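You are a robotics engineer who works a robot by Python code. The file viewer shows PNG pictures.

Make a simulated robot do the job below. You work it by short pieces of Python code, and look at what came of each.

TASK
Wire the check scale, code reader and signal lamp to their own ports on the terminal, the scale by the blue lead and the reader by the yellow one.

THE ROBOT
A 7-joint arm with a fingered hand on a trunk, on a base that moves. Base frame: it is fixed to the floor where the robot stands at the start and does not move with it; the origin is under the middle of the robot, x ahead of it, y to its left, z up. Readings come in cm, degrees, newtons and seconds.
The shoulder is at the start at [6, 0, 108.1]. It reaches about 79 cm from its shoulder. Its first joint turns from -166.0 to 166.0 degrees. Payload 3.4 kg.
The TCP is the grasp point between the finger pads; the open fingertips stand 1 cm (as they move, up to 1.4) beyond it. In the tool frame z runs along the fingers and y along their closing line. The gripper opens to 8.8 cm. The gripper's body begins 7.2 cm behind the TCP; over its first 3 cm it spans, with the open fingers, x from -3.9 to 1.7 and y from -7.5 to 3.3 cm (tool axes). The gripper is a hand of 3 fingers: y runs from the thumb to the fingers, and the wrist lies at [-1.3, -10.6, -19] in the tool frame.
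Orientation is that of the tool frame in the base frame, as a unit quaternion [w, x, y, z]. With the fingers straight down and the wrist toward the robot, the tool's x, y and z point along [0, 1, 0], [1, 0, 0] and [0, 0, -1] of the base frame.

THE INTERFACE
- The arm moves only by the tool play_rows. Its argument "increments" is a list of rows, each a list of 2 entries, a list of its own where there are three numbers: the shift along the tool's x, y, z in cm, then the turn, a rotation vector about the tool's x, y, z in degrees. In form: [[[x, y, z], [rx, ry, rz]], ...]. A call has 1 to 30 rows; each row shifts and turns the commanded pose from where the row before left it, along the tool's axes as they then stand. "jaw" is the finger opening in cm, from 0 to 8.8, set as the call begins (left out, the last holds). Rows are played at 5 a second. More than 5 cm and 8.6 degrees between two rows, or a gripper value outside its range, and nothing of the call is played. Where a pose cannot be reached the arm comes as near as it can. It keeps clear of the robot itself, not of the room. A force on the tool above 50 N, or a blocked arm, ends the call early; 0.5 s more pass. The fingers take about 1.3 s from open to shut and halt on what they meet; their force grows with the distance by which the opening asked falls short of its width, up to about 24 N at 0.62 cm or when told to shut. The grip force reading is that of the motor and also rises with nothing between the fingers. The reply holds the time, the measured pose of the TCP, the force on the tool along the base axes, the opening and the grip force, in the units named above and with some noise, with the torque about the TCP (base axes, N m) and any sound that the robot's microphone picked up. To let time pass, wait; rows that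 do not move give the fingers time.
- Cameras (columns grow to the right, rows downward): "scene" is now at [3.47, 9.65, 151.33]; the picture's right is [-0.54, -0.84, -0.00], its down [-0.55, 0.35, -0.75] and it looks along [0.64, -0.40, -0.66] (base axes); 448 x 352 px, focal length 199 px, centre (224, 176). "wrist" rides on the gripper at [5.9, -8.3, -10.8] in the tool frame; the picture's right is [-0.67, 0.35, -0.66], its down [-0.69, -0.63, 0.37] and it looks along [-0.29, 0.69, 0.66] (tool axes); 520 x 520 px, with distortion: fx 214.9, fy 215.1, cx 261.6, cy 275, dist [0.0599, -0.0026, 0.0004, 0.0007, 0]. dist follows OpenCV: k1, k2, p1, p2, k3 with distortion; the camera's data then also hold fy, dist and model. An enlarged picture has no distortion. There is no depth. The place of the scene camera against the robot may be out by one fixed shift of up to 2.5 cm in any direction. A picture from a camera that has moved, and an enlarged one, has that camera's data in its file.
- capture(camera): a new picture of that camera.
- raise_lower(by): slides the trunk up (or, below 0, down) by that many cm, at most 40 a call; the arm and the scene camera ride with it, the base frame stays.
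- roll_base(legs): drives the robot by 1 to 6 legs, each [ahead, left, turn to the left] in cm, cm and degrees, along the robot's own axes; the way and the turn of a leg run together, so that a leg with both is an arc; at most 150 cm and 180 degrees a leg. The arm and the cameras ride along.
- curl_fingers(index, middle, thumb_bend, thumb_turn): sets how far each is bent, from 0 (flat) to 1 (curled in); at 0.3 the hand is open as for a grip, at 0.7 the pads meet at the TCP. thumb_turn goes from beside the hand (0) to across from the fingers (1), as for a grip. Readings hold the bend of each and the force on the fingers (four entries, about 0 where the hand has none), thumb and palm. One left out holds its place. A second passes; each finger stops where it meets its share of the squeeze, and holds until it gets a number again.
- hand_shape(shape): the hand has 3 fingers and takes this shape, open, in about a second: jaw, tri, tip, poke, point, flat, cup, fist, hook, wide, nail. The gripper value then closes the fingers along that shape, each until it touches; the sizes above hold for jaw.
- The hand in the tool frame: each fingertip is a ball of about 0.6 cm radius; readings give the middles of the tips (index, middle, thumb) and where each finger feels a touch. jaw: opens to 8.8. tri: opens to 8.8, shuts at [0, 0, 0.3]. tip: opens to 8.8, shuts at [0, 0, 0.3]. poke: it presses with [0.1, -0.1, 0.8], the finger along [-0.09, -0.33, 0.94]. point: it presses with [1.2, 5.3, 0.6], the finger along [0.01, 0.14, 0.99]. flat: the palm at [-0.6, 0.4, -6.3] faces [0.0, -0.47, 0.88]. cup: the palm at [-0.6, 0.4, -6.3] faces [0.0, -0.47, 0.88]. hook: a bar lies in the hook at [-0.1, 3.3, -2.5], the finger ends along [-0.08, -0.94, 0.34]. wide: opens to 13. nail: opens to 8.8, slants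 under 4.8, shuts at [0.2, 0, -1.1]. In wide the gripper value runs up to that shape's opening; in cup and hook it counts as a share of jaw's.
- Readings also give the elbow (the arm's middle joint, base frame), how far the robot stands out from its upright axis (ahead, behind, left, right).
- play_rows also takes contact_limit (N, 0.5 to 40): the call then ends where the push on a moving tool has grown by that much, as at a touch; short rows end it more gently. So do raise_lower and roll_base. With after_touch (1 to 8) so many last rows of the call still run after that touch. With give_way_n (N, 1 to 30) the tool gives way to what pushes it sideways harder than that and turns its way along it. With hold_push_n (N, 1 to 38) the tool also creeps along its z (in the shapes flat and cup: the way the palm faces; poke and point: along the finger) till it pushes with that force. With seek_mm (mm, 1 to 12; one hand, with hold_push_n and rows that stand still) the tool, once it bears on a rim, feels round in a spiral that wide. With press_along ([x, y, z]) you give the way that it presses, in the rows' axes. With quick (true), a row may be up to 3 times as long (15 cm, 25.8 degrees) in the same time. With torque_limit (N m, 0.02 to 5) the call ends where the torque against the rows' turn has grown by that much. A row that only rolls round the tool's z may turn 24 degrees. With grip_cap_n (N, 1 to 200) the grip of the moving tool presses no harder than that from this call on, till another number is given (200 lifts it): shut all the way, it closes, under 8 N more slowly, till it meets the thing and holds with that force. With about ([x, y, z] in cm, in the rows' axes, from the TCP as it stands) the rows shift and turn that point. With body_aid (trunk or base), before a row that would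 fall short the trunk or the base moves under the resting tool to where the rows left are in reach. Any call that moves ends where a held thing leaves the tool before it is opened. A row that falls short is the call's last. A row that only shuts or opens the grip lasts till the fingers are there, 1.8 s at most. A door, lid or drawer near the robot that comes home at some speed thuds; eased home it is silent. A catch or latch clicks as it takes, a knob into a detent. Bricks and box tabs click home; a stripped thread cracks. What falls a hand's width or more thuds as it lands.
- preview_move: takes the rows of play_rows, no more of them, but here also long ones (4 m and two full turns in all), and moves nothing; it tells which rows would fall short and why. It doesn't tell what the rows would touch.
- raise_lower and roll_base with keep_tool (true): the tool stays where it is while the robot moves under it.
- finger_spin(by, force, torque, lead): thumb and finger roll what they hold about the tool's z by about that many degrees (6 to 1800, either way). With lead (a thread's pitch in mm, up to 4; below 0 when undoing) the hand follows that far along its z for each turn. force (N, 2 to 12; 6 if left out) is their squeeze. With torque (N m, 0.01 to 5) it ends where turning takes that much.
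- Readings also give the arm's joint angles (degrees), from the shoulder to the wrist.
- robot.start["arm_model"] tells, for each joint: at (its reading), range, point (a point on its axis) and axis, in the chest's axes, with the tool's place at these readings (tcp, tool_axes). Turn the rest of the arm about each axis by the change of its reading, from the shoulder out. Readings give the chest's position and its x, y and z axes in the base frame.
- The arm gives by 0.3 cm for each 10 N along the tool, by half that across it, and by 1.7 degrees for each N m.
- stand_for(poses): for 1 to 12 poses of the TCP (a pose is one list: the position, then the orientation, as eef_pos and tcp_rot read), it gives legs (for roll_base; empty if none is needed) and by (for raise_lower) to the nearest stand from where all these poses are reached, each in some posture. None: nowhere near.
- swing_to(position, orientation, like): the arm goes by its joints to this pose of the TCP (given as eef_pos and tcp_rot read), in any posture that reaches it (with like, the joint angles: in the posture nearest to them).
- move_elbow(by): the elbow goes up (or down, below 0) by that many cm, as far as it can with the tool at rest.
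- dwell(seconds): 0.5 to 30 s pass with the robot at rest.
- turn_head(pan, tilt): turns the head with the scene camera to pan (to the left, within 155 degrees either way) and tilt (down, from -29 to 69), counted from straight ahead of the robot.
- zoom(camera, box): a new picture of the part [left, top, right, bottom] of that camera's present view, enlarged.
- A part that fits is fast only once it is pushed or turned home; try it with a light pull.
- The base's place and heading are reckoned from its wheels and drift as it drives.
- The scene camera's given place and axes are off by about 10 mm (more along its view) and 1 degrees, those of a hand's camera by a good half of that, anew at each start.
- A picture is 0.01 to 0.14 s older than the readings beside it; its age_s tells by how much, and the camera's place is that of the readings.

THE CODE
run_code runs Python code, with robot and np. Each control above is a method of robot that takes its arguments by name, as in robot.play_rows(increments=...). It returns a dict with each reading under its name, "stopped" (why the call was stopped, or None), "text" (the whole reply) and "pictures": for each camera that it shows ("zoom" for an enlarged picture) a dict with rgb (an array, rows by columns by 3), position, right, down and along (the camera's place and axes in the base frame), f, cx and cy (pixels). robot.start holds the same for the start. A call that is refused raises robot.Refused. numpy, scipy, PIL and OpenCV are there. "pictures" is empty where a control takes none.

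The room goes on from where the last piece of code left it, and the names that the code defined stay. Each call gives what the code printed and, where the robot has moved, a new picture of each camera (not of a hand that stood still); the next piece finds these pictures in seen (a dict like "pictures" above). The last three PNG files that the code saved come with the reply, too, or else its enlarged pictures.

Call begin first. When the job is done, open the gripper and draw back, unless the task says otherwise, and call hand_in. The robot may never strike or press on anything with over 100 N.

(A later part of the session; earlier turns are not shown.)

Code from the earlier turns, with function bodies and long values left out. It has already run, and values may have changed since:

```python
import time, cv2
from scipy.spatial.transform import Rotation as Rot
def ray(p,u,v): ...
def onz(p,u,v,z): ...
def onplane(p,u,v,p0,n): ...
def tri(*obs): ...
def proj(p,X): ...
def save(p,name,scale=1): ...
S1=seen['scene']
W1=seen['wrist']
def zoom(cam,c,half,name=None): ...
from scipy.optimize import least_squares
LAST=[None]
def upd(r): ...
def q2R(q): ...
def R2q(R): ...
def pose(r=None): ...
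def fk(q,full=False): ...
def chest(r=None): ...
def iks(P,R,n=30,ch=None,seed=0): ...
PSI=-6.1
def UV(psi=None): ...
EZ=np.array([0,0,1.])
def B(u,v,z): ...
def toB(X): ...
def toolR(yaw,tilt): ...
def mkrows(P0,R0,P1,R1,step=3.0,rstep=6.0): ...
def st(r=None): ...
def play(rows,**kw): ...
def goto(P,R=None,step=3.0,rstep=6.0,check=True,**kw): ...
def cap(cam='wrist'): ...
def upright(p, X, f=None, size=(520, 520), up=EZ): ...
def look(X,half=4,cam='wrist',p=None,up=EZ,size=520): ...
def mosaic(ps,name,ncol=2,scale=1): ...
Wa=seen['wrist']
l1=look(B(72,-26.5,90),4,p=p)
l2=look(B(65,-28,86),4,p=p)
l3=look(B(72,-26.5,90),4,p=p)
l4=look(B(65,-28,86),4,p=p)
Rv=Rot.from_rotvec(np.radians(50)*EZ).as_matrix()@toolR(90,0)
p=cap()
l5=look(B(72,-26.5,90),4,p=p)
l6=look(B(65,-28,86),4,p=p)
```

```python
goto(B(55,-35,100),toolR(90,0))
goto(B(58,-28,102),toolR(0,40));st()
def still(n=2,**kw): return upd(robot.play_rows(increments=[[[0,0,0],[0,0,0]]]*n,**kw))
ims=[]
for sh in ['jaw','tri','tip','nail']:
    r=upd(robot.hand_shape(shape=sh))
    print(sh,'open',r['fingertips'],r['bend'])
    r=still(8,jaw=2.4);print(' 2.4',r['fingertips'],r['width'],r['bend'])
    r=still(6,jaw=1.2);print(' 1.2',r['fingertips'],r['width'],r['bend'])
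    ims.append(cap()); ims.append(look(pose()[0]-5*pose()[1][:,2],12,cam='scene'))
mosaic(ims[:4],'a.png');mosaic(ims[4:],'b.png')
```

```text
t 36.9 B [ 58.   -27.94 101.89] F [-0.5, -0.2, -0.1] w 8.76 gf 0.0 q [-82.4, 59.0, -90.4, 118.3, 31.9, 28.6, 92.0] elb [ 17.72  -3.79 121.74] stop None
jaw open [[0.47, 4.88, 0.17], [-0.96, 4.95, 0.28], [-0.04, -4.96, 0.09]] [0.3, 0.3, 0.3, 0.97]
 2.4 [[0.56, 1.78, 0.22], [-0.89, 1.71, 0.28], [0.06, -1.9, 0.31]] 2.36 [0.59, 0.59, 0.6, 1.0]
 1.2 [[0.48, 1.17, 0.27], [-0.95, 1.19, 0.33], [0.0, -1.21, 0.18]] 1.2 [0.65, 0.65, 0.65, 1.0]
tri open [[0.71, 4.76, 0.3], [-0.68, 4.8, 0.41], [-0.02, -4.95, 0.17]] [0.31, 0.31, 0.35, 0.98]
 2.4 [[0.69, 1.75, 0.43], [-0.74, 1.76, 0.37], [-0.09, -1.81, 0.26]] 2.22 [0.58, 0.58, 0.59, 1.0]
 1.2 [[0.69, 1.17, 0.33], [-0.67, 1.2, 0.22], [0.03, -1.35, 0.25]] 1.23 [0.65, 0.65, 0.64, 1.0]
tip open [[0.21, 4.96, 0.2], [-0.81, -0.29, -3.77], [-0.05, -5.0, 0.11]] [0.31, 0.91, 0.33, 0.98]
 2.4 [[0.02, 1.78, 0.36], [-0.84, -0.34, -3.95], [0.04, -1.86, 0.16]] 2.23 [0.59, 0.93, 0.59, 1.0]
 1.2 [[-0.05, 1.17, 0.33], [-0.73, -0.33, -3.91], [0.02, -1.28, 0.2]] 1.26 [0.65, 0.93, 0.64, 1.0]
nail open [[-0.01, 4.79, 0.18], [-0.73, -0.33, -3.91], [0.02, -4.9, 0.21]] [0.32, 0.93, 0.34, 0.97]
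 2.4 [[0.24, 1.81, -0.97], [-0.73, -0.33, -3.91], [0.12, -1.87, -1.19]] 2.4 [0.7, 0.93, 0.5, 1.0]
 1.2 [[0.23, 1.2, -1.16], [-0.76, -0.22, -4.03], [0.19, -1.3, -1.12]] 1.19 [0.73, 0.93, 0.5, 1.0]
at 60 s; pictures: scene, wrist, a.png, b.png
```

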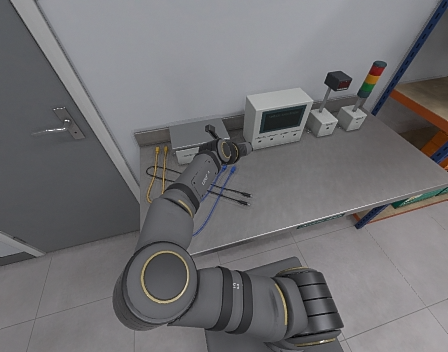

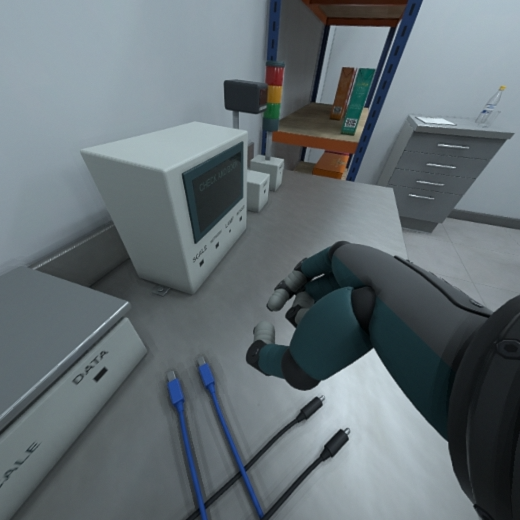

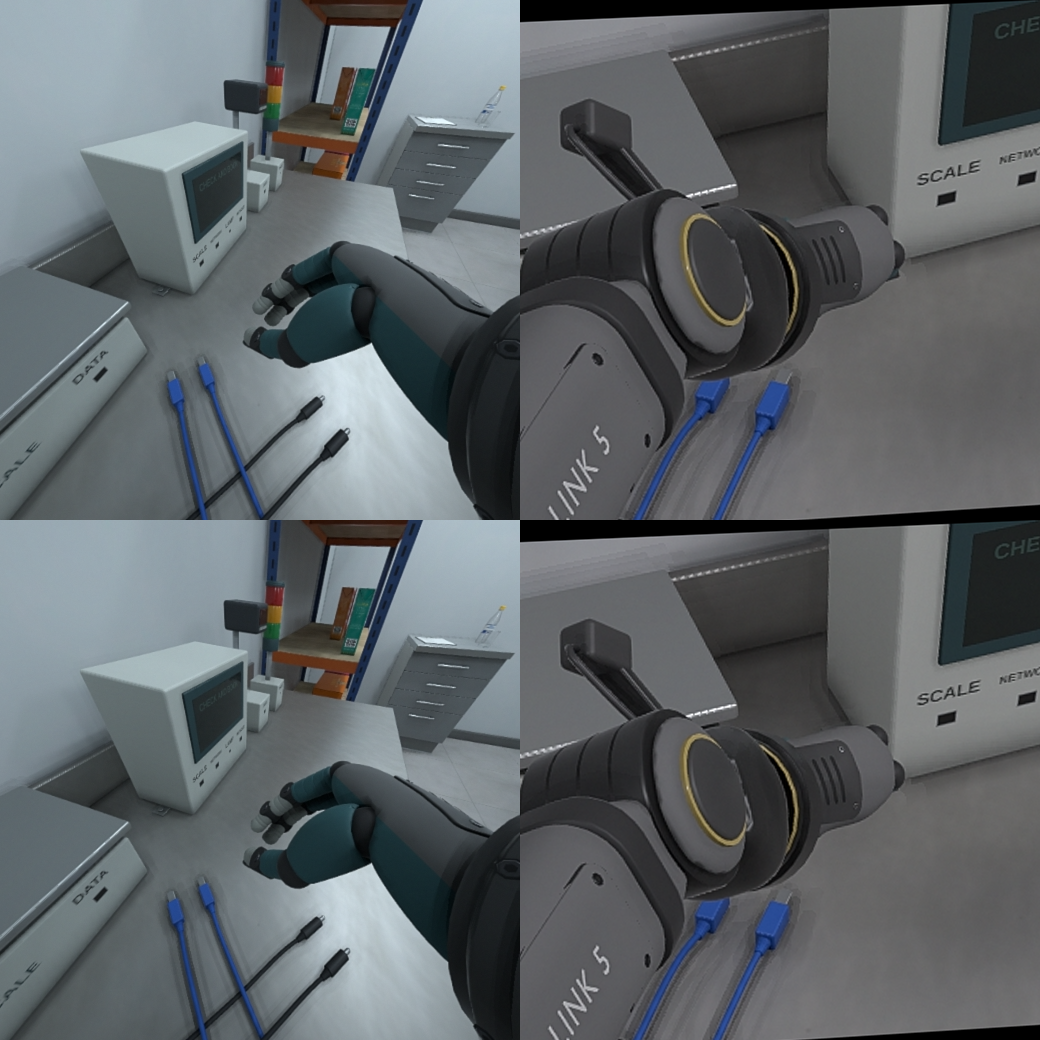

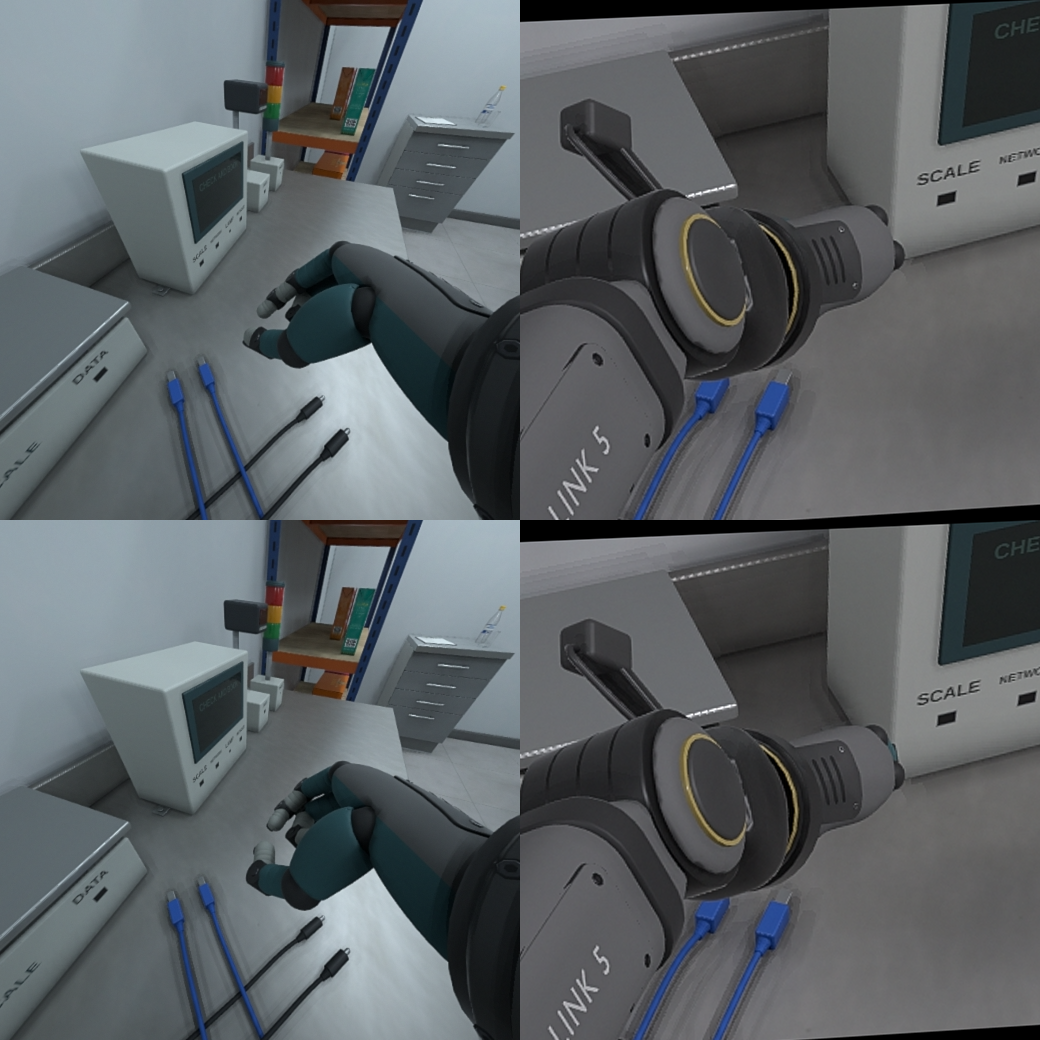

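```python
upd(robot.hand_shape(shape='tri'));still(6,jaw=2.6)
def toolRR(yaw,tilt,roll,pitch=0):
    d,l=UV(PSI+yaw)
    return Rot.from_rotvec(-np.radians(pitch)*l).as_matrix()@Rot.from_rotvec(np.radians(roll)*d).as_matrix()@toolR(yaw,tilt)
def darkblob(l,thr=None,minA=60):
    g=cv2.GaussianBlur(l['rgb'].astype(np.float32).mean(2),(0,0),1.0);H,W=g.shape
    c=g[H//4:3*H//4,W//4:3*W//4]
    lo=np.percentile(c[c>8],0.5);hi=np.median(c);thr=thr or (lo+hi)/2
    m=((g<thr)&(g>8)).astype(np.uint8);n,lab,stt,cen=cv2.connectedComponentsWithStats(m)
    best=None
    for i in range(1,n):
        if stt[i,4]<minA: continue
        cnt=cv2.findContours((lab==i).astype(np.uint8),cv2.RETR_EXTERNAL,cv2.CHAIN_APPROX_NONE)[0][0]
        sol=stt[i,4]/max(1,cv2.contourArea(cv2.convexHull(cnt)))
        if sol<0.93: continue
        dd=np.hypot(cen[i][0]-W/2,cen[i][1]-H/2)
        if best is None or dd<best[0]: best=(dd,cen[i],stt[i,4])
    return None if best is None else best[1]
SC=B(74.4,-24.45,88.15)
OBS={'scale':[]}
for l in (l1,l3,l5):
    c=darkblob(l);print(c);OBS['scale'].append((l,*c))
ls=[]
for P,R in [(B(62,-26,97),toolRR(0,33,0)),(B(68,-22,92),toolRR(0,33,0)),(B(64,-26,94),toolRR(0,33,45)),(B(64,-26,93),toolRR(0,33,90)),(B(68,-25,92),toolRR(0,33,90)),(B(62,-21,93),toolRR(-15,45,90))]:
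    goto(P,R);still(2);st()
    l=look(SC,2.5);c=darkblob(l);print(c);ls.append(l)
    if c is not None: OBS['scale'].append((l,*c))
mosaic(ls,'a.png',3,0.6)
X,e=tri(*OBS['scale']);print(toB(X),e)
```

```text
[153.17 267.88]
[156.59 183.36]
[221.03 264.72]
t 65.6 B [ 62.03 -25.92  97.13] F [-0.4, -0.2, 0.1] w 2.67 gf 0.1 q [-70.3, 64.4, -80.1, 103.7, 32.4, 35.6, 94.2] elb [ 22.42  -4.09 118.9 ] stop None
[205.5  342.01]
t 67.3 B [ 67.87 -21.94  91.83] F [0.5, 0.0, -0.2] w 2.67 gf 0.1 q [-60.2, 76.0, -74.3, 83.2, 34.2, 41.9, 104.2] elb [ 26.74  -4.7  113.33] stop None
[232.7  351.58]
t 69.9 B [ 63.94 -26.04  94.13] F [0.1, 0.3, -0.1] w 2.67 gf 0.2 q [-32.9, 38.1, -48.5, 101.1, 57.8, 37.0, 66.6] elb [ 27.45 -17.49 127.34] stop None
[118.07 263.7 ]
t 73.4 B [ 64.15 -25.81  92.95] F [0.5, -0.9, 0.3] w 2.67 gf 0.0 q [0.2, 49.1, -27.6, 92.0, 86.6, 69.9, 49.8] elb [ 32.57 -26.84 122.89] stop None
[121.04 181.14]
t 74.9 B [ 67.91 -25.1   92.11] F [0.6, 0.0, -0.3] w 2.67 gf 0.1 q [1.1, 55.9, -25.7, 80.4, 86.9, 68.7, 55.5] elb [ 34.66 -27.13 120.25] stop None
[158.72 166.41]
t 77.0 B [ 62.03 -21.07  92.87] F [-0.3, -0.6, 0.6] w 2.67 gf 0.1 q [-14.3, 32.2, -23.0, 121.3, 120.7, 41.7, 39.3] elb [ 27.5  -22.27 128.2 ] stop None
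[ 81.82 197.55]
[ 73.78 -23.72  88.7 ] [0.86, 0.83, 0.85, 0.38, 0.56, 0.43, 0.43, 0.27, 0.83]
at 77 s; pictures: scene, wrist, a.png
```

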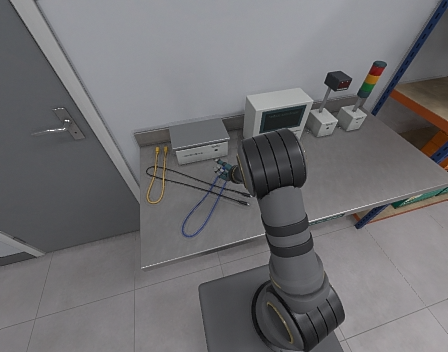

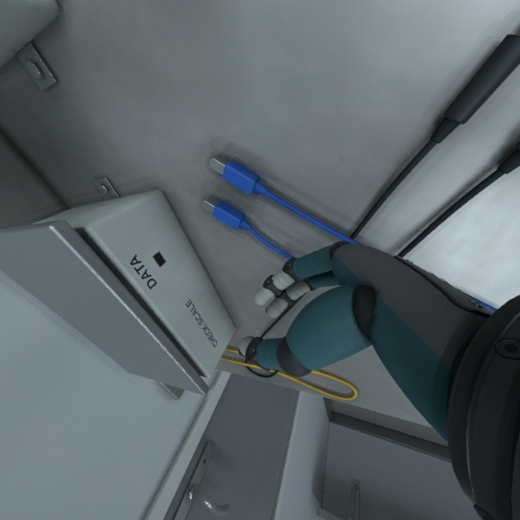

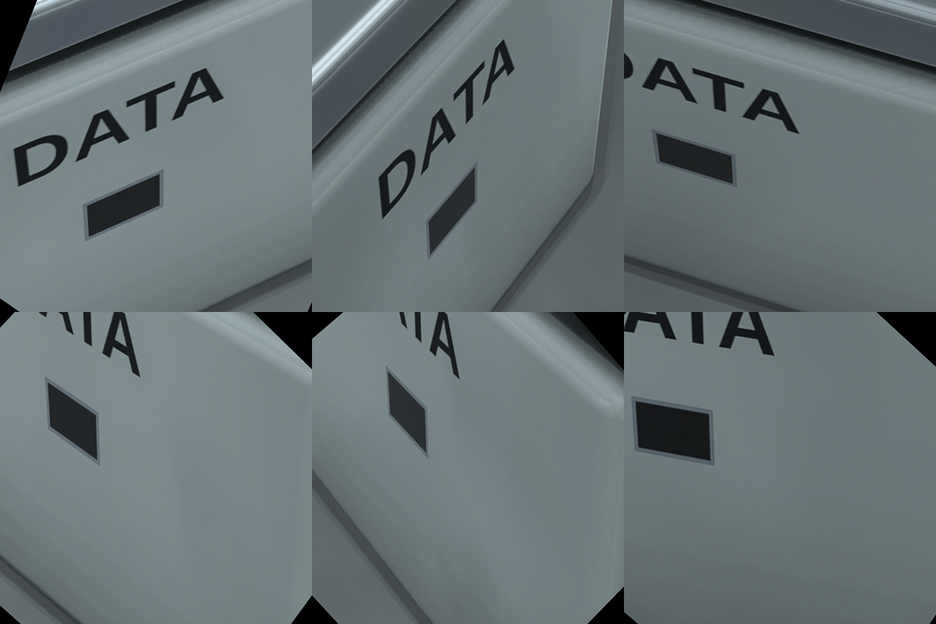

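```python
CAL=np.zeros(6)
def camaxes(p):
    s=p.get('src',p);return np.column_stack([s['right'],s['down'],s['along']])
def cray(p,u,v,cal):
    o,d=ray(p,u,v);Rc=camaxes(p)
    return o+Rc@cal[:3],Rc@Rot.from_rotvec(np.radians(cal[3:])).as_matrix()@Rc.T@d
def calib(OBS,prior=1.0):
    names=list(OBS)
    X0=[tri(*OBS[n])[0] for n in names]
    def f(x):
        res=[]
        for i,n in enumerate(names):
            X=x[6+3*i:9+3*i]
            for p,u,v in OBS[n]:
                o,d=cray(p,u,v,x[:6]);res+=list(np.cross(d,X-o)/0.05)
        return np.r_[res,prior*x[:3]/0.6,prior*x[3:6]/0.6]
    s=least_squares(f,np.r_[np.zeros(6),np.ravel(X0)])
    cov=np.linalg.inv(s.jac.T@s.jac)
    print('cal',s.x[:6],'sd',np.sqrt(np.diag(cov))[:6])
    k=0;res=s.fun[:-6].reshape(-1,3)*0.05
    for i,n in enumerate(names):
        m=len(OBS[n]);print(n,toB(s.x[6+3*i:9+3*i]),np.linalg.norm(res[k:k+m],axis=1));k+=m
    return s.x[:6],{n:s.x[6+3*i:9+3*i] for i,n in enumerate(names)}
CAL,PTS=calib(OBS)
```

```text
cal [-0.22 -0.33 -0.8   0.54 -0.2   0.45] sd [0.14 0.14 0.08 0.29 0.28 0.2 ]
scale [ 74.62 -23.48  88.47] [0.08 0.02 0.06 0.01 0.03 0.03 0.06 0.04 0.07]
at 77 s; pictures: none, as the robot has not moved
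```

```python
def fix(p,cal=None):
    cal=CAL if cal is None else cal
    Rc=camaxes(p);D=Rc@Rot.from_rotvec(np.radians(cal[3:])).as_matrix()@Rc.T
    q=dict(p);q['position']=p['position']+Rc@cal[:3]
    for k in ('right','down','along'): q[k]=D@p[k]
    q['raw']={k:v for k,v in p.items() if k!='rgb'}
    return q
def wl(X,half=3,p=None,up=EZ,size=520):
    # corrected wrist close-up of world point X
    p=p or cap('wrist');pf=fix(p)
    c=proj(pf,X);dist=np.linalg.norm(np.array(X)-pf['position'])
    co=((np.array(X)-pf['position'])/dist)@pf['along']
    hp=min(259,max(p['f']*half/dist/co**1.5*1.25,36))
    z=zoom('wrist',c,hp);zf=fix(z)
    l=upright(zf,X,f=size/2*dist/half,size=(size,size),up=up)
    # raw twin for calibration
    Rc=camaxes(z);D=Rc@Rot.from_rotvec(np.radians(CAL[3:])).as_matrix()@Rc.T
    l['raw']=dict(position=z['position'],right=D.T@l['right'],down=D.T@l['down'],along=D.T@l['along'],f=l['f'],cx=l['cx'],cy=l['cy'],src={k:v for k,v in z.items() if k!='rgb'})
    l['tcp']=pose()
    return l
goto(B(62,-40,95),toolRR(0,33,0));still(2);st()
p=cap();l=wl(B(74.5,-54,88.5),12,p=p,size=700);save(l,'a.png');lt=l
```

```text
t 82.0 B [ 61.93 -39.95  94.98] F [-0.7, 0.7, 0.1] w 2.67 gf 0.1 q [-47.5, 53.6, -69.1, 107.2, 32.0, 17.3, 78.1] elb [ 28.18 -11.58 122.76] stop None
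at 82 s; pictures: scene, wrist, a.png
```

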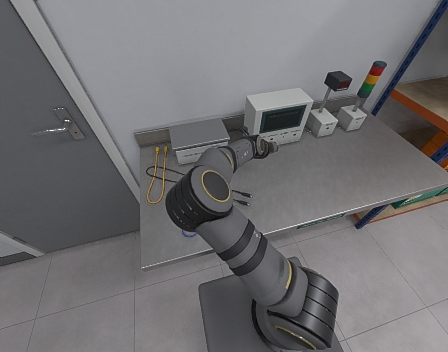

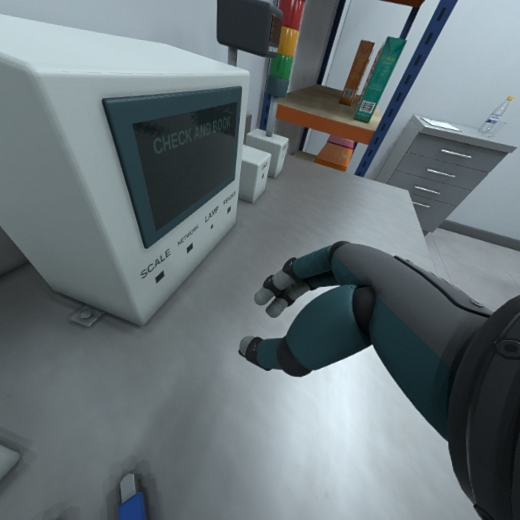

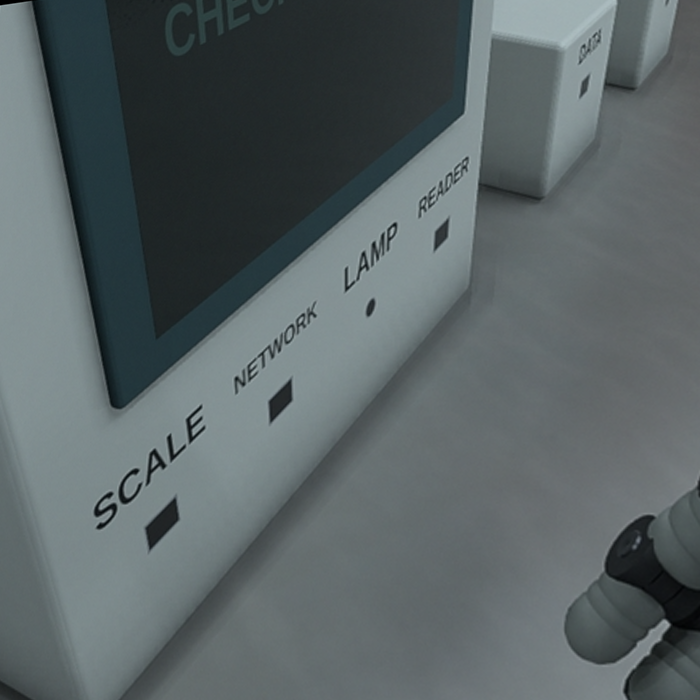

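```python
U,V=UV()
G={n:onplane(lt,*uv,B(74.6,0,0),U) for n,uv in [('tS',(162,524)),('tN',(280,401)),('tL',(370,307)),('tR',(441,235))]}
for n in G: print(n,toB(G[n]));OBS[n]=[]
def observe(names,half=2.0,show=None):
    p=cap();ls=[]
    for n in names:
        c=proj(fix(p),G[n])
        if not(30<c[0]<490 and 30<c[1]<490): continue
        l=wl(G[n],half,p=p);c=darkblob(l);ls.append(l)
        if c is not None and np.hypot(*(c-260))<130: OBS[n].append((l['raw'],*c));cv2.circle(l['rgb'],(int(c[0]),int(c[1])),4,(255,0,0),-1)
    return ls
ls=observe(['tS','tN','tL','tR'])
for P,R in [(B(64,-52,93),toolRR(20,33,0)),(B(60,-54,93),toolRR(60,20,0)),(B(60,-50,93),toolRR(0,40,45)),(B(60,-50,93),toolRR(0,45,90))]:
    goto(P,R);still(2);st();ls+=observe(['tS','tN','tL','tR'])
mosaic(ls,'a.png',5,0.4)
```

```text
tS [ 74.6  -44.13  88.96]
tN [ 74.6  -49.87  89.14]
tL [ 74.6  -55.56  89.33]
tR [ 74.6  -61.21  89.42]
t 84.8 B [ 63.99 -52.15  93.12] F [0.5, 0.7, -0.1] w 2.67 gf 0.1 q [20.9, 37.7, -9.8, 95.2, 13.7, -0.1, 41.7] elb [ 28.2  -32.34 126.87] stop None
t 87.3 B [ 60.26 -53.99  92.92] F [-0.3, -0.2, 1.3] w 2.67 gf 0.1 q [69.2, 48.6, 41.8, 85.0, -10.3, 21.2, -2.6] elb [ 21.25 -44.04 123.44] stop None
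t 91.1 B [ 59.84 -49.86  93.14] F [-0.9, -0.6, 0.6] w 2.67 gf 0.1 q [51.5, 37.6, 18.4, 92.7, 17.0, 27.8, 64.7] elb [ 23.65 -39.01 126.73] stop None
t 93.8 B [ 59.95 -50.07  92.86] F [-0.2, 0.4, 0.0] w 2.67 gf 0.0 q [63.6, 60.9, 26.8, 68.9, 34.2, 61.9, 67.4] elb [ 23.33 -46.2  118.34] stop None
at 94 s; pictures: scene, wrist, a.png
```

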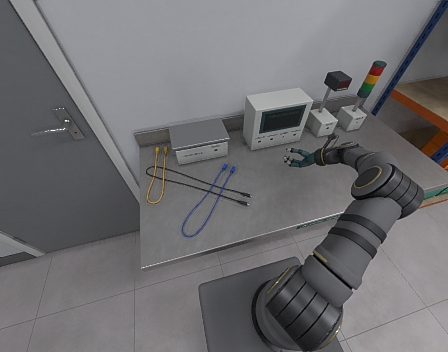

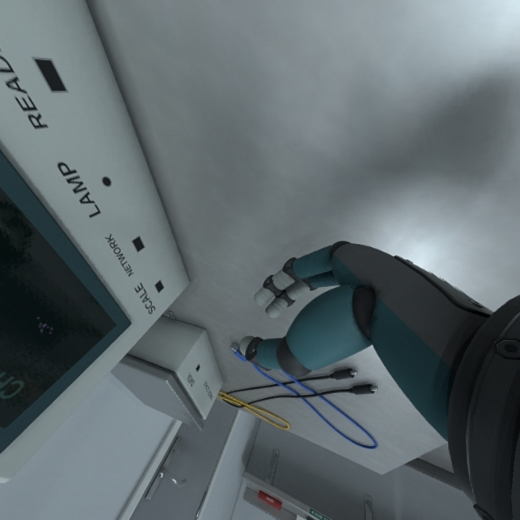

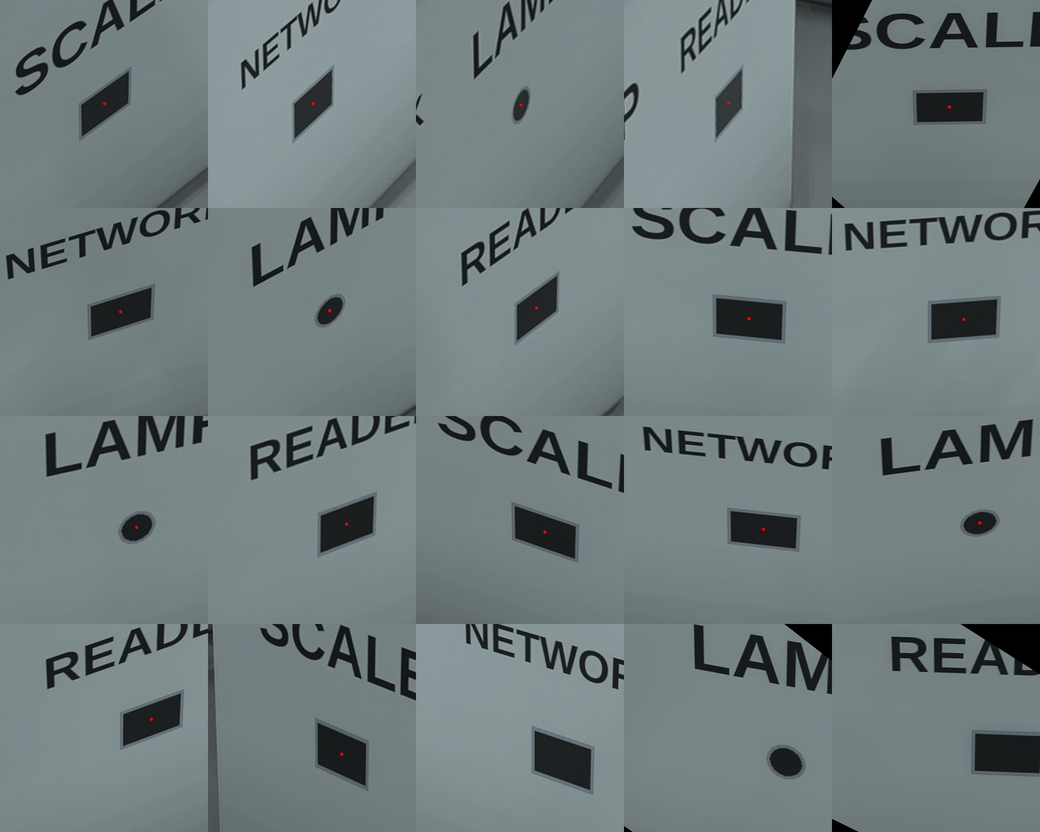

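```python
CAL,PTS=calib(OBS);G.update(PTS)
ls=observe(['tN','tL','tR'])
CAL,PTS=calib(OBS);G.update(PTS)
P,R=pose();print(toB(P))
ps=cap('scene')
l=look(P-6*R[:,2]-3*R[:,1],11,cam='scene',p=ps,size=700)
for X in [P,P+R@np.array([5.9,-8.3,-10.8])]+[P+R@np.array(t) for t in LAST[0]['fingertips']]:
    c=proj(l,X);cv2.circle(l['rgb'],(int(c[0]),int(c[1])),3,(255,0,0),-1)
w=wl(P,3,up=-R[:,1],size=700)
for X in [P+R@np.array(t) for t in LAST[0]['fingertips']]:
    c=proj(w,X);cv2.circle(w['rgb'],(int(c[0]),int(c[1])),int(0.6*w['f']/np.linalg.norm(X-w['position'])),(255,0,0),1)
mosaic([l,w],'a.png')
```

```text
cal [-0.23 -0.46 -0.76  0.26 -0.17  0.2 ] sd [0.09 0.08 0.06 0.17 0.19 0.14]
scale [ 74.59 -23.48  88.46] [0.1  0.02 0.07 0.03 0.04 0.02 0.06 0.06 0.1 ]
tS [ 74.95 -44.47  88.43] [0.03 0.05 0.05 0.02 0.04]
tN [ 75.01 -50.46  88.49] [0.02 0.04 0.04 0.02]
tL [ 75.09 -56.46  88.51] [0.01 0.03 0.03 0.03]
tR [ 75.18 -62.45  88.53] [0.02 0.03 0.04 0.04]
cal [-0.21 -0.46 -0.73  0.25 -0.21  0.2 ] sd [0.09 0.08 0.06 0.17 0.18 0.13]
scale [ 74.59 -23.49  88.46] [0.11 0.03 0.07 0.02 0.04 0.02 0.06 0.05 0.1 ]
tS [ 74.94 -44.47  88.43] [0.03 0.04 0.05 0.02 0.03]
tN [ 75.04 -50.48  88.44] [0.03 0.04 0.04 0.02 0.03]
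tL [ 75.13 -56.48  88.46] [0.03 0.03 0.04 0.01 0.02]
tR [ 75.22 -62.49  88.47] [0.04 0.03 0.05 0.02 0.02]
[ 59.95 -50.07  92.86]
at 94 s; pictures: a.png
```

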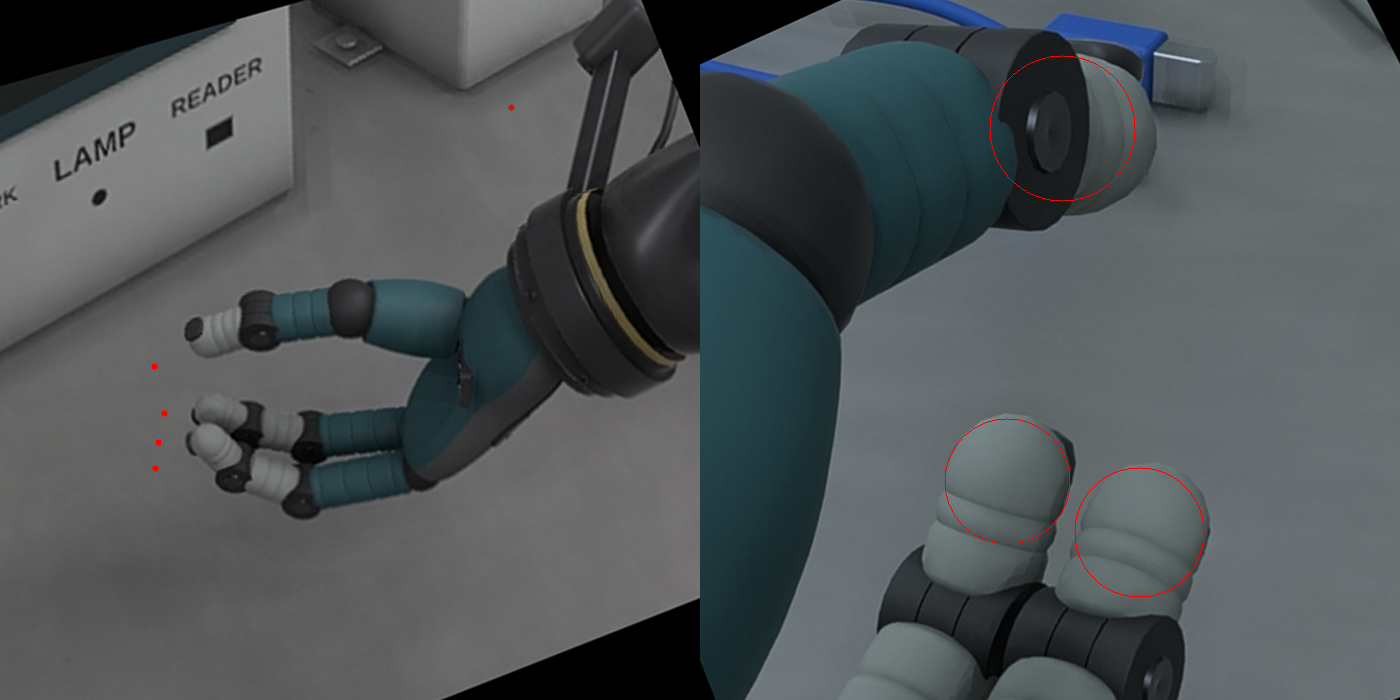

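```python
PSI=-5.2;U,V=UV()
for n in G: print(n,toB(G[n]))
L2,L4,L6=fix(l2),fix(l4),fix(l6)
for nm,a,b,c in [('fl',(202,143),(158,63),(340,163)),('fr',(253,170),(218,95),(352,193)),('br',(140,262),(136,228),(205,212)),('bl',(101,232),(79,197),(194,186)),('br bottom',(153,310),(143,241),(214,281)),('nose edge front',(286,135),(241,38),(412,189)),('nose edge back',(248,168),(210,87),(355,199))]:
    X,e=tri((L2,*a),(L4,*b),(L6,*c));print(nm,toB(X),e)
goto(B(60,-42,95),toolRR(0,40,30))
goto(B(62,-28,92),toolRR(-20,37,0));still(2);st()
la=wl(B(67,-28.5,84.3),4,up=U,size=700)
goto(B(64,-33,90),toolRR(-10,37,0));still(2);st()
lb=wl(B(67,-28.5,84.3),4,up=U,size=700)
mosaic([la,lb],'a.png')
```

```text
tS [ 74.24 -45.64  88.43]
tN [ 74.24 -51.65  88.44]
tL [ 74.23 -57.66  88.46]
tR [ 74.23 -63.67  88.47]
scale [ 74.21 -24.66  88.46]
fl [ 68.41 -27.13  84.88] [0.05, 0.03, 0.03]
fr [ 67.57 -28.01  85.1 ] [0.09, 0.07, 0.08]
br [ 65.61 -26.21  85.05] [0.1, 0.1, 0.08]
bl [ 66.34 -25.42  84.87] [0.07, 0.06, 0.07]
br bottom [ 65.68 -26.28  83.52] [0.04, 0.03, 0.02]
nose edge front [ 68.58 -28.6   84.86] [0.07, 0.04, 0.04]
nose edge back [ 67.83 -27.92  84.8 ] [0.07, 0.05, 0.08]
t 99.6 B [ 62.11 -28.2   92.17] F [-0.4, 0.0, 0.6] w 2.67 gf 0.1 q [-51.0, 54.0, -48.6, 91.8, -18.6, 46.2, 152.9] elb [ 26.98  -9.95 121.65] stop None
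t 101.1 B [ 63.97 -32.82  89.83] F [0.4, 0.0, -0.6] w 2.67 gf 0.0 q [-45.2, 55.1, -49.2, 97.0, -22.5, 28.2, 147.5] elb [ 28.72 -11.56 121.11] stop None
at 101 s; pictures: scene, wrist, a.png
```

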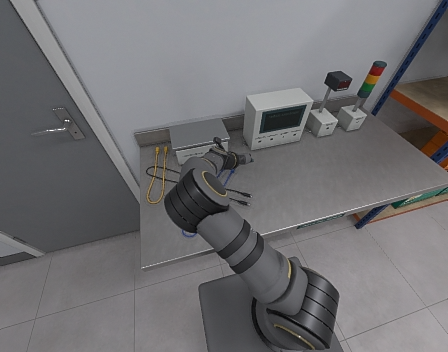

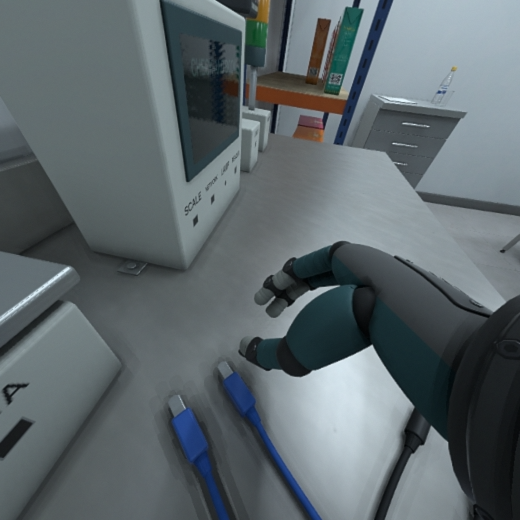

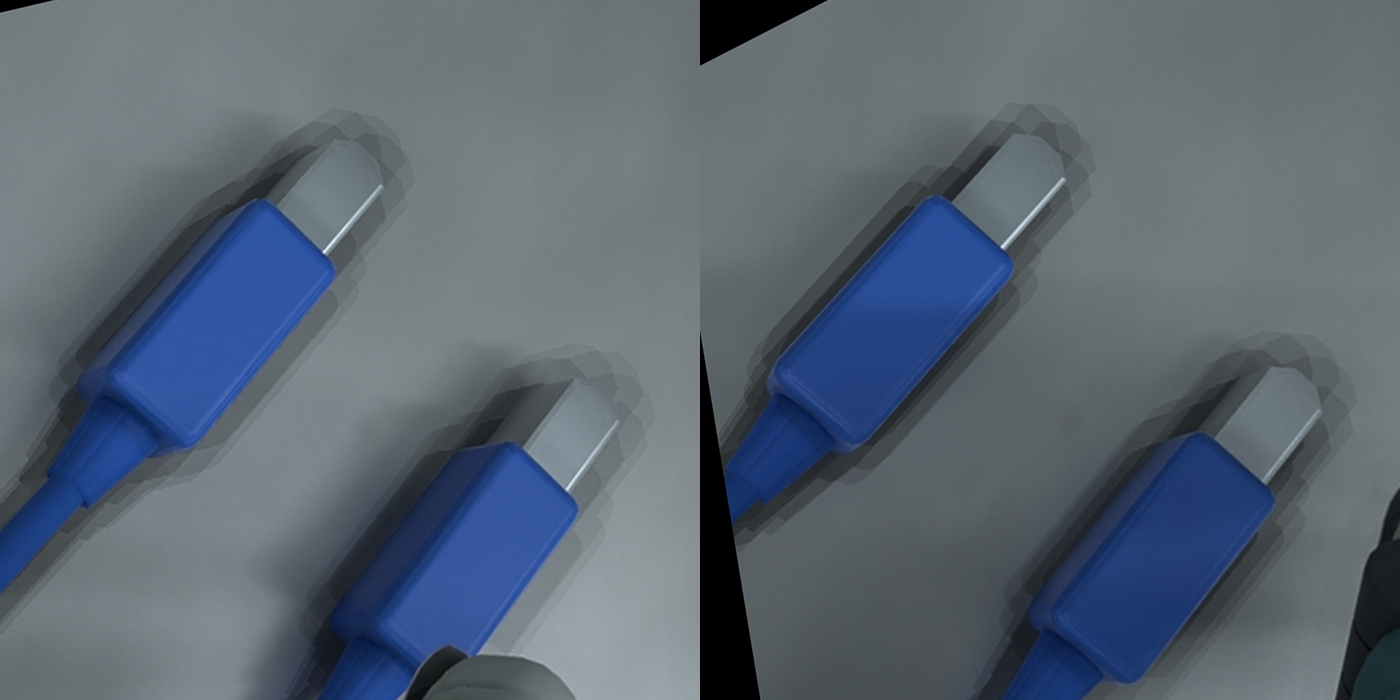

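```python
from scipy.spatial import ConvexHull
import itertools
def projN(p,X):
    d=np.asarray(X,float)-p['position'];z=d@p['along']
    return np.column_stack([p['cx']+p['f']*(d@p['right'])/z,p['cy']+p['f']*(d@p['down'])/z]),z
def sdpoly(Q,pts):
    h=pts[ConvexHull(pts).vertices];a=h;b=np.roll(h,-1,0);e=b-a
    w=Q[:,None,:]-a[None];t=np.clip((w*e).sum(2)/(e*e).sum(1),0,1)
    d=np.linalg.norm(w-t[...,None]*e,axis=2).min(1)
    cr=e[None,:,0]*w[...,1]-e[None,:,1]*w[...,0]
    return np.where((cr>=0).all(1),-d,d),h
sph=np.array([[np.cos(a)*np.cos(b),np.sin(a)*np.cos(b),np.sin(b)] for a in np.radians([0,30,60,90]) for b in np.radians([0,30,60])]+[[0,0,1]])
def rbox(c,h,r):
    return np.vstack([np.array(c)+np.array(s)*(np.array(h)-r+r*sph) for s in itertools.product([-1,1],repeat=3)])
def circ(x,r,n=20):
    a=np.arange(n)*2*np.pi/n;return np.column_stack([np.full(n,x),r*np.cos(a),r*np.sin(a)])
# plug frame: origin at the middle of the body's front face, x forward, y across the narrow way, z across the wide way
DIM=dict(L=2.8,T=1.2,W=1.6,r=0.15,cl=1.0,c0=0.45,c1=0.27,nl=1.2,nT=0.8,nW=1.2)
def parts(D):
    body=rbox([-D['L']/2,0,0],[D['L']/2,D['T']/2,D['W']/2],D['r'])
    cone=np.vstack([circ(-D['L'],D['c0']),circ(-D['L']-D['cl'],D['c1'])])
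    return body,cone
def nosepts(D):
    return np.array([[x,sy*(D['nT']/2-k),sz*(D['nW']/2-k)] for x,k in [(0,0),(D['nl']-0.2,0),(D['nl'],0.17)] for sy in(-1,1) for sz in(-1,1)])
def cmask(rgb,col):
    a=cv2.GaussianBlur(rgb.astype(np.float32),(0,0),1.0);r,g,b=a[...,0],a[...,1],a[...,2]
    if col=='blue': return (b-g)>0.5*np.percentile((b-g)[(b-g)>25],30) if ((b-g)>25).sum()>50 else b<-1
    if col=='yellow':
        s=r-b;return s>0.5*(np.percentile(s[s>25],25)-8) if (s>25).sum()>50 else b<-1
def contour(l,col,stepn=3):
    m=cmask(l['rgb'],col).astype(np.uint8)
    valid=cv2.erode((l['rgb'].max(2)>4).astype(np.uint8),np.ones((9,9),np.uint8),borderValue=0)
    cs=cv2.findContours(m,cv2.RETR_EXTERNAL,cv2.CHAIN_APPROX_NONE)[0]
    Q=np.vstack([c[:,0,:] for c in cs if len(c)>40])[::stepn]
    return Q[valid[Q[:,1],Q[:,0]]>0].astype(float)
def resid(l,Q,O,R,D,pf=parts):
    out=[]
    for pt in pf(D):
        uv,z=projN(l,pt@R.T+O);out.append((sdpoly(Q,uv)[0]+0.5)*z.mean()/l['f'])
    return np.min(out,0)
def draw(l,O,R,D=None,col=(255,0,0),pf=None):
    D=D or DIM;im=l['rgb'].copy()
    for pt in (pf(D) if pf else list(parts(D))+[nosepts(D)]):
        uv,z=projN(l,pt@R.T+O);h=uv[ConvexHull(uv).vertices]
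        cv2.polylines(im,[np.round(h*8).astype(np.int32)],True,col,1,cv2.LINE_AA,3)
    return im
def flatR(yaw,roll=0):
    d,lf=UV(PSI+yaw);return Rot.from_rotvec(np.radians(roll)*d).as_matrix()@np.column_stack([d,lf,EZ])
def fitplug(ls,col,O,R,D=None,free=(),prior=None,gates=(0.5,0.25,0.12,0.07),pf=parts,Qs=None):
    D=dict(D or DIM);Qs=Qs or [contour(l,col) for l in ls];O=np.array(O,float)
    for gate in gates:
        sel=[Q[np.abs(resid(l,Q,O,R,D,pf))<gate] for l,Q in zip(ls,Qs)]
        def un(x):
            D2=dict(D);D2.update({k:D[k]+x[6+i] for i,k in enumerate(free)})
            return O+x[:3],R@Rot.from_rotvec(x[3:6]).as_matrix(),D2
        def f(x):
            O2,R2,D2=un(x)
            res=np.concatenate([resid(l,Q,O2,R2,D2,pf) for l,Q in zip(ls,sel) if len(Q)])
            s=gate/4;res=np.sign(res)*s*np.sqrt(np.log1p((res/s)**2))
            return np.r_[res,prior(O2,R2) if prior else [],0.01*x]
        s=least_squares(f,np.zeros(6+len(free)),diff_step=None,x_scale=0.1,max_nfev=30,jac=lambda x:np.column_stack([(f(x+1e-3*e)-f(x-1e-3*e))/2e-3 for e in np.eye(len(x))]))
        O,R,D=un(s.x)
    return O,R,D,[(len(Q),round(float(np.std(resid(l,Q,O,R,D,pf))),3)) for l,Q in zip(ls,sel) if len(Q)]
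def ang(R):
    d=toB(R[:,0]);yaw=np.degrees(np.arctan2(d[1],d[0]));pit=np.degrees(np.arcsin(d[2]))
    return np.array([yaw,pit,np.degrees(np.arctan2(R[2,1],R[2,2]))])
t0=time.time()
O1,R1,D1,inf=fitplug([la,lb,L2,L4,L6],'blue',B(68,-27.55,84.25),flatR(-41),free=('L','T','W','r','cl','c0','c1'))
print(toB(O1),ang(R1),D1,inf,time.time()-t0)
O2,R2,D2,inf=fitplug([la,lb,L2,L4,L6],'blue',B(65.7,-30.7,84.25),flatR(-37),free=('L','T','W','r'))
print(toB(O2),ang(R2),D2,inf)
mosaic([draw(dict(l,rgb=draw(l,O1,R1,D1)),O2,R2,D2) for l in (la,lb,L2,L6)],'a.png')
```

```text
[ 68.16 -27.64  84.27] [-40.17   0.25  -2.16] {'L': np.float64(2.788734444287148), 'T': np.float64(1.1570081038619737), 'W': np.float64(1.372091696329205), 'r': np.float64(-0.0016869441869568303), 'cl': np.float64(1.782550778182938), 'c0': np.float64(0.4561540053764204), 'c1': np.float64(0.15147957333322787), 'nl': 1.2, 'nT': 0.8, 'nW': 1.2} [(276, 0.036), (86, 0.033), (66, 0.038), (150, 0.022), (139, 0.017)] 11.692685842514038
[ 65.63 -30.72  84.3 ] [-40.05   0.16  -1.47] {'L': np.float64(2.9831165264918007), 'T': np.float64(1.2819464899449964), 'W': np.float64(1.4930619182663531), 'r': np.float64(0.1923478307665531), 'cl': 1.0, 'c0': 0.45, 'c1': 0.27, 'nl': 1.2, 'nT': 0.8, 'nW': 1.2} [(168, 0.011), (33, 0.03), (50, 0.048), (137, 0.017), (166, 0.014)]
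at 101 s; pictures: a.png
```

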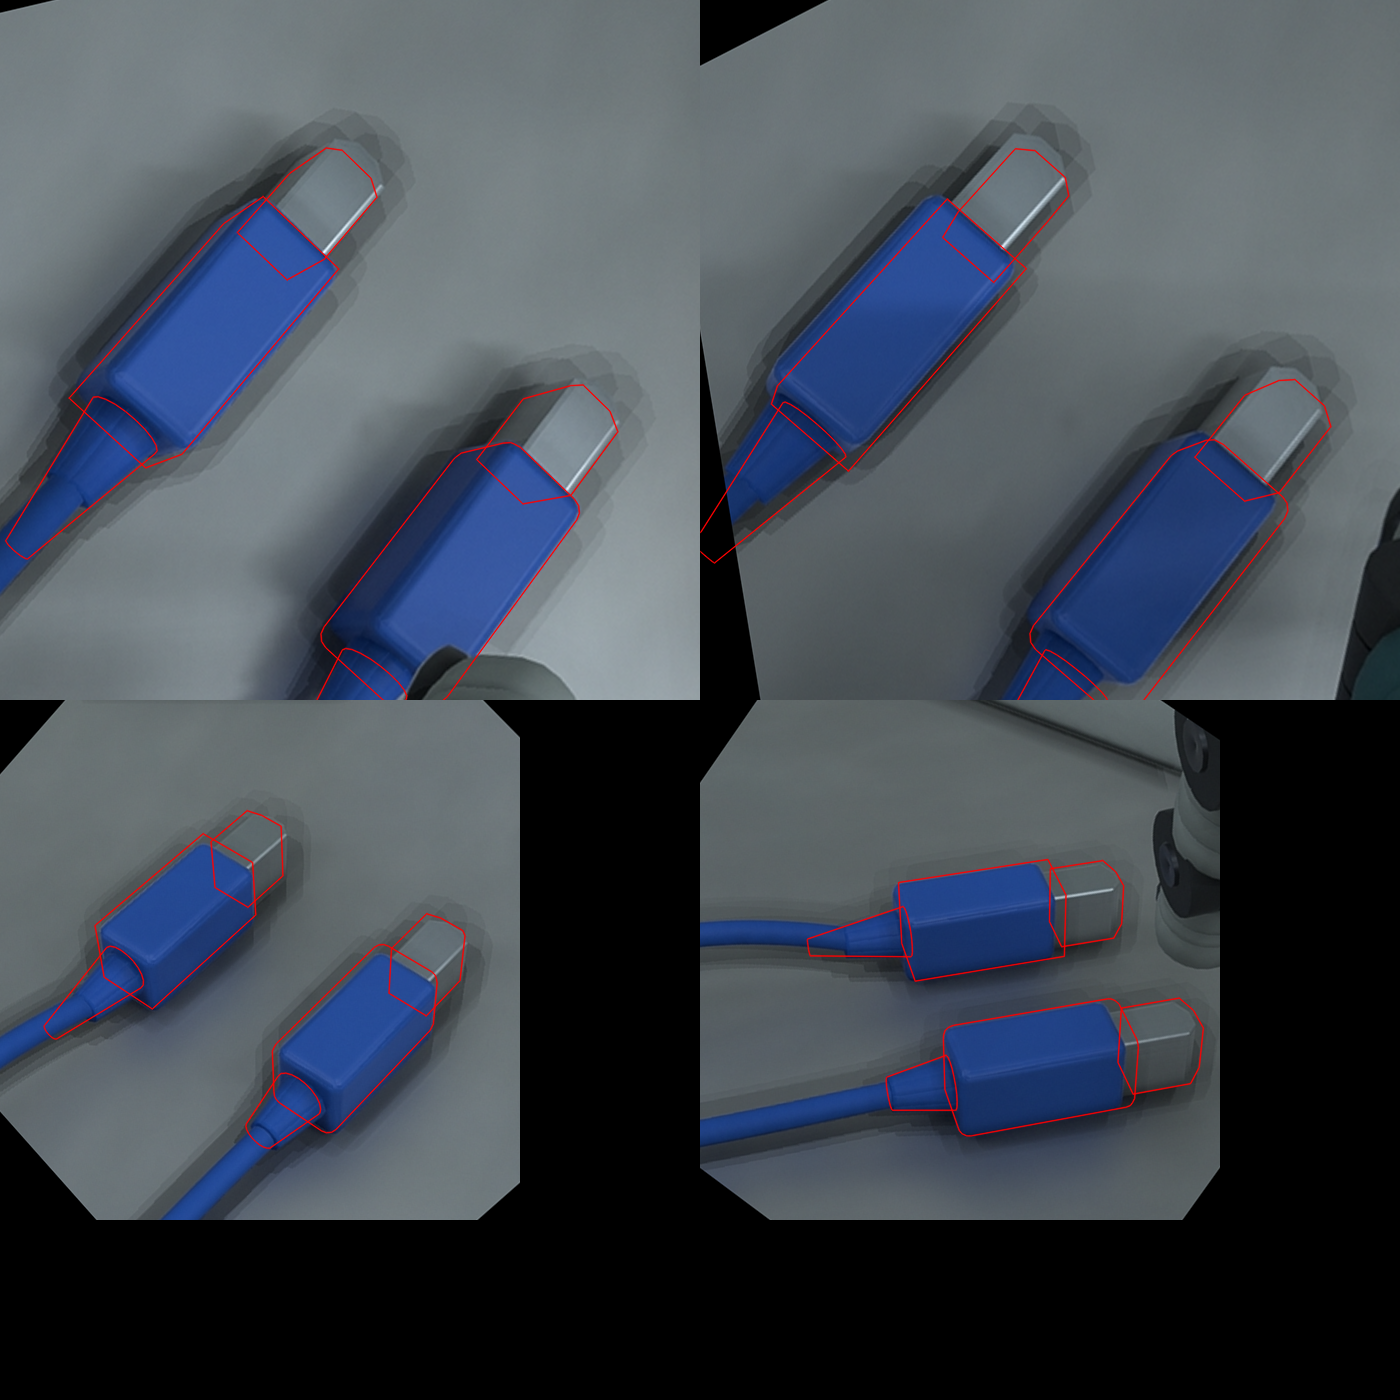

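```python
def cmask(rgb,col):
    a=cv2.GaussianBlur(rgb.astype(np.float32),(0,0),1.0);r,g,b=a[...,0],a[...,1],a[...,2]
    if col=='blue': return (b-r)/(b+r+10)>0.27
    if col=='yellow': return (r-b)/(b+r+10)>0.2
def shifted(l,s):
    q=dict(l);q['position']=l['position']+s[0]*l['right']+s[1]*l['down'];return q
ls_=[la,lb,L2,L4,L6];Qs=[contour(l,'blue') for l in ls_]
keys=['L','T','W','r','c0','c1'];D=dict(DIM);PO=[(O1,flatR(-40.2)),(O2,flatR(-39))];SH=np.zeros((5,2))
for gate in (0.3,0.12,0.06):
    sel=[[Q[np.abs(resid(shifted(l,s),Q,O,R,D))<gate] for l,Q,s in zip(ls_,Qs,SH)] for O,R in PO]
    def un(x):
        D2=dict(D);D2.update({k:D[k]+x[12+i] for i,k in enumerate(keys)})
        return [(O+x[6*j:6*j+3],R@Rot.from_rotvec(x[6*j+3:6*j+6]).as_matrix()) for j,(O,R) in enumerate(PO)],D2,SH+x[18:].reshape(5,2)
    def f(x):
        P2,D2,S2=un(x)
        res=np.concatenate([resid(shifted(l,s),Q,O,R,D2) for (O,R),se in zip(P2,sel) for l,Q,s in zip(ls_,se,S2) if len(Q)])
        s=gate/4;return np.r_[np.sign(res)*s*np.sqrt(np.log1p((res/s)**2)),0.3*S2.ravel()]
    s=least_squares(f,np.zeros(28),max_nfev=12,jac=lambda x:np.column_stack([(f(x+1e-3*e)-f(x-1e-3*e))/2e-3 for e in np.eye(len(x))]))
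    PO,D,SH=un(s.x)
print({k:round(float(v),3) for k,v in D.items()},SH,np.std(s.fun))
for O,R in PO: print(toB(O),ang(R))
D.update(nl=1.35)
mosaic([draw(dict(shifted(l,s),rgb=draw(shifted(l,s),*PO[0],D)),*PO[1],D) for l,s in zip(ls_,SH)][:2],'a.png')
mosaic([draw(dict(shifted(l,s),rgb=draw(shifted(l,s),*PO[0],D)),*PO[1],D) for l,s in zip(ls_,SH)][2:],'b.png',3)
```

```text
{'L': 2.801, 'T': 1.3, 'W': 1.538, 'r': 0.214, 'cl': 1.0, 'c0': 0.458, 'c1': 0.302, 'nl': 1.2, 'nT': 0.8, 'nW': 1.2} [[-0.09  0.04]
 [ 0.05  0.12]
 [-0.05 -0.07]
 [ 0.   -0.04]
 [ 0.13 -0.  ]] 0.008526855629039341
[ 68.18 -27.61  84.18] [-40.16  -0.11  -0.09]
[ 65.61 -30.65  84.19] [-40.24   0.07  -0.44]
at 101 s; pictures: a.png, b.png
```

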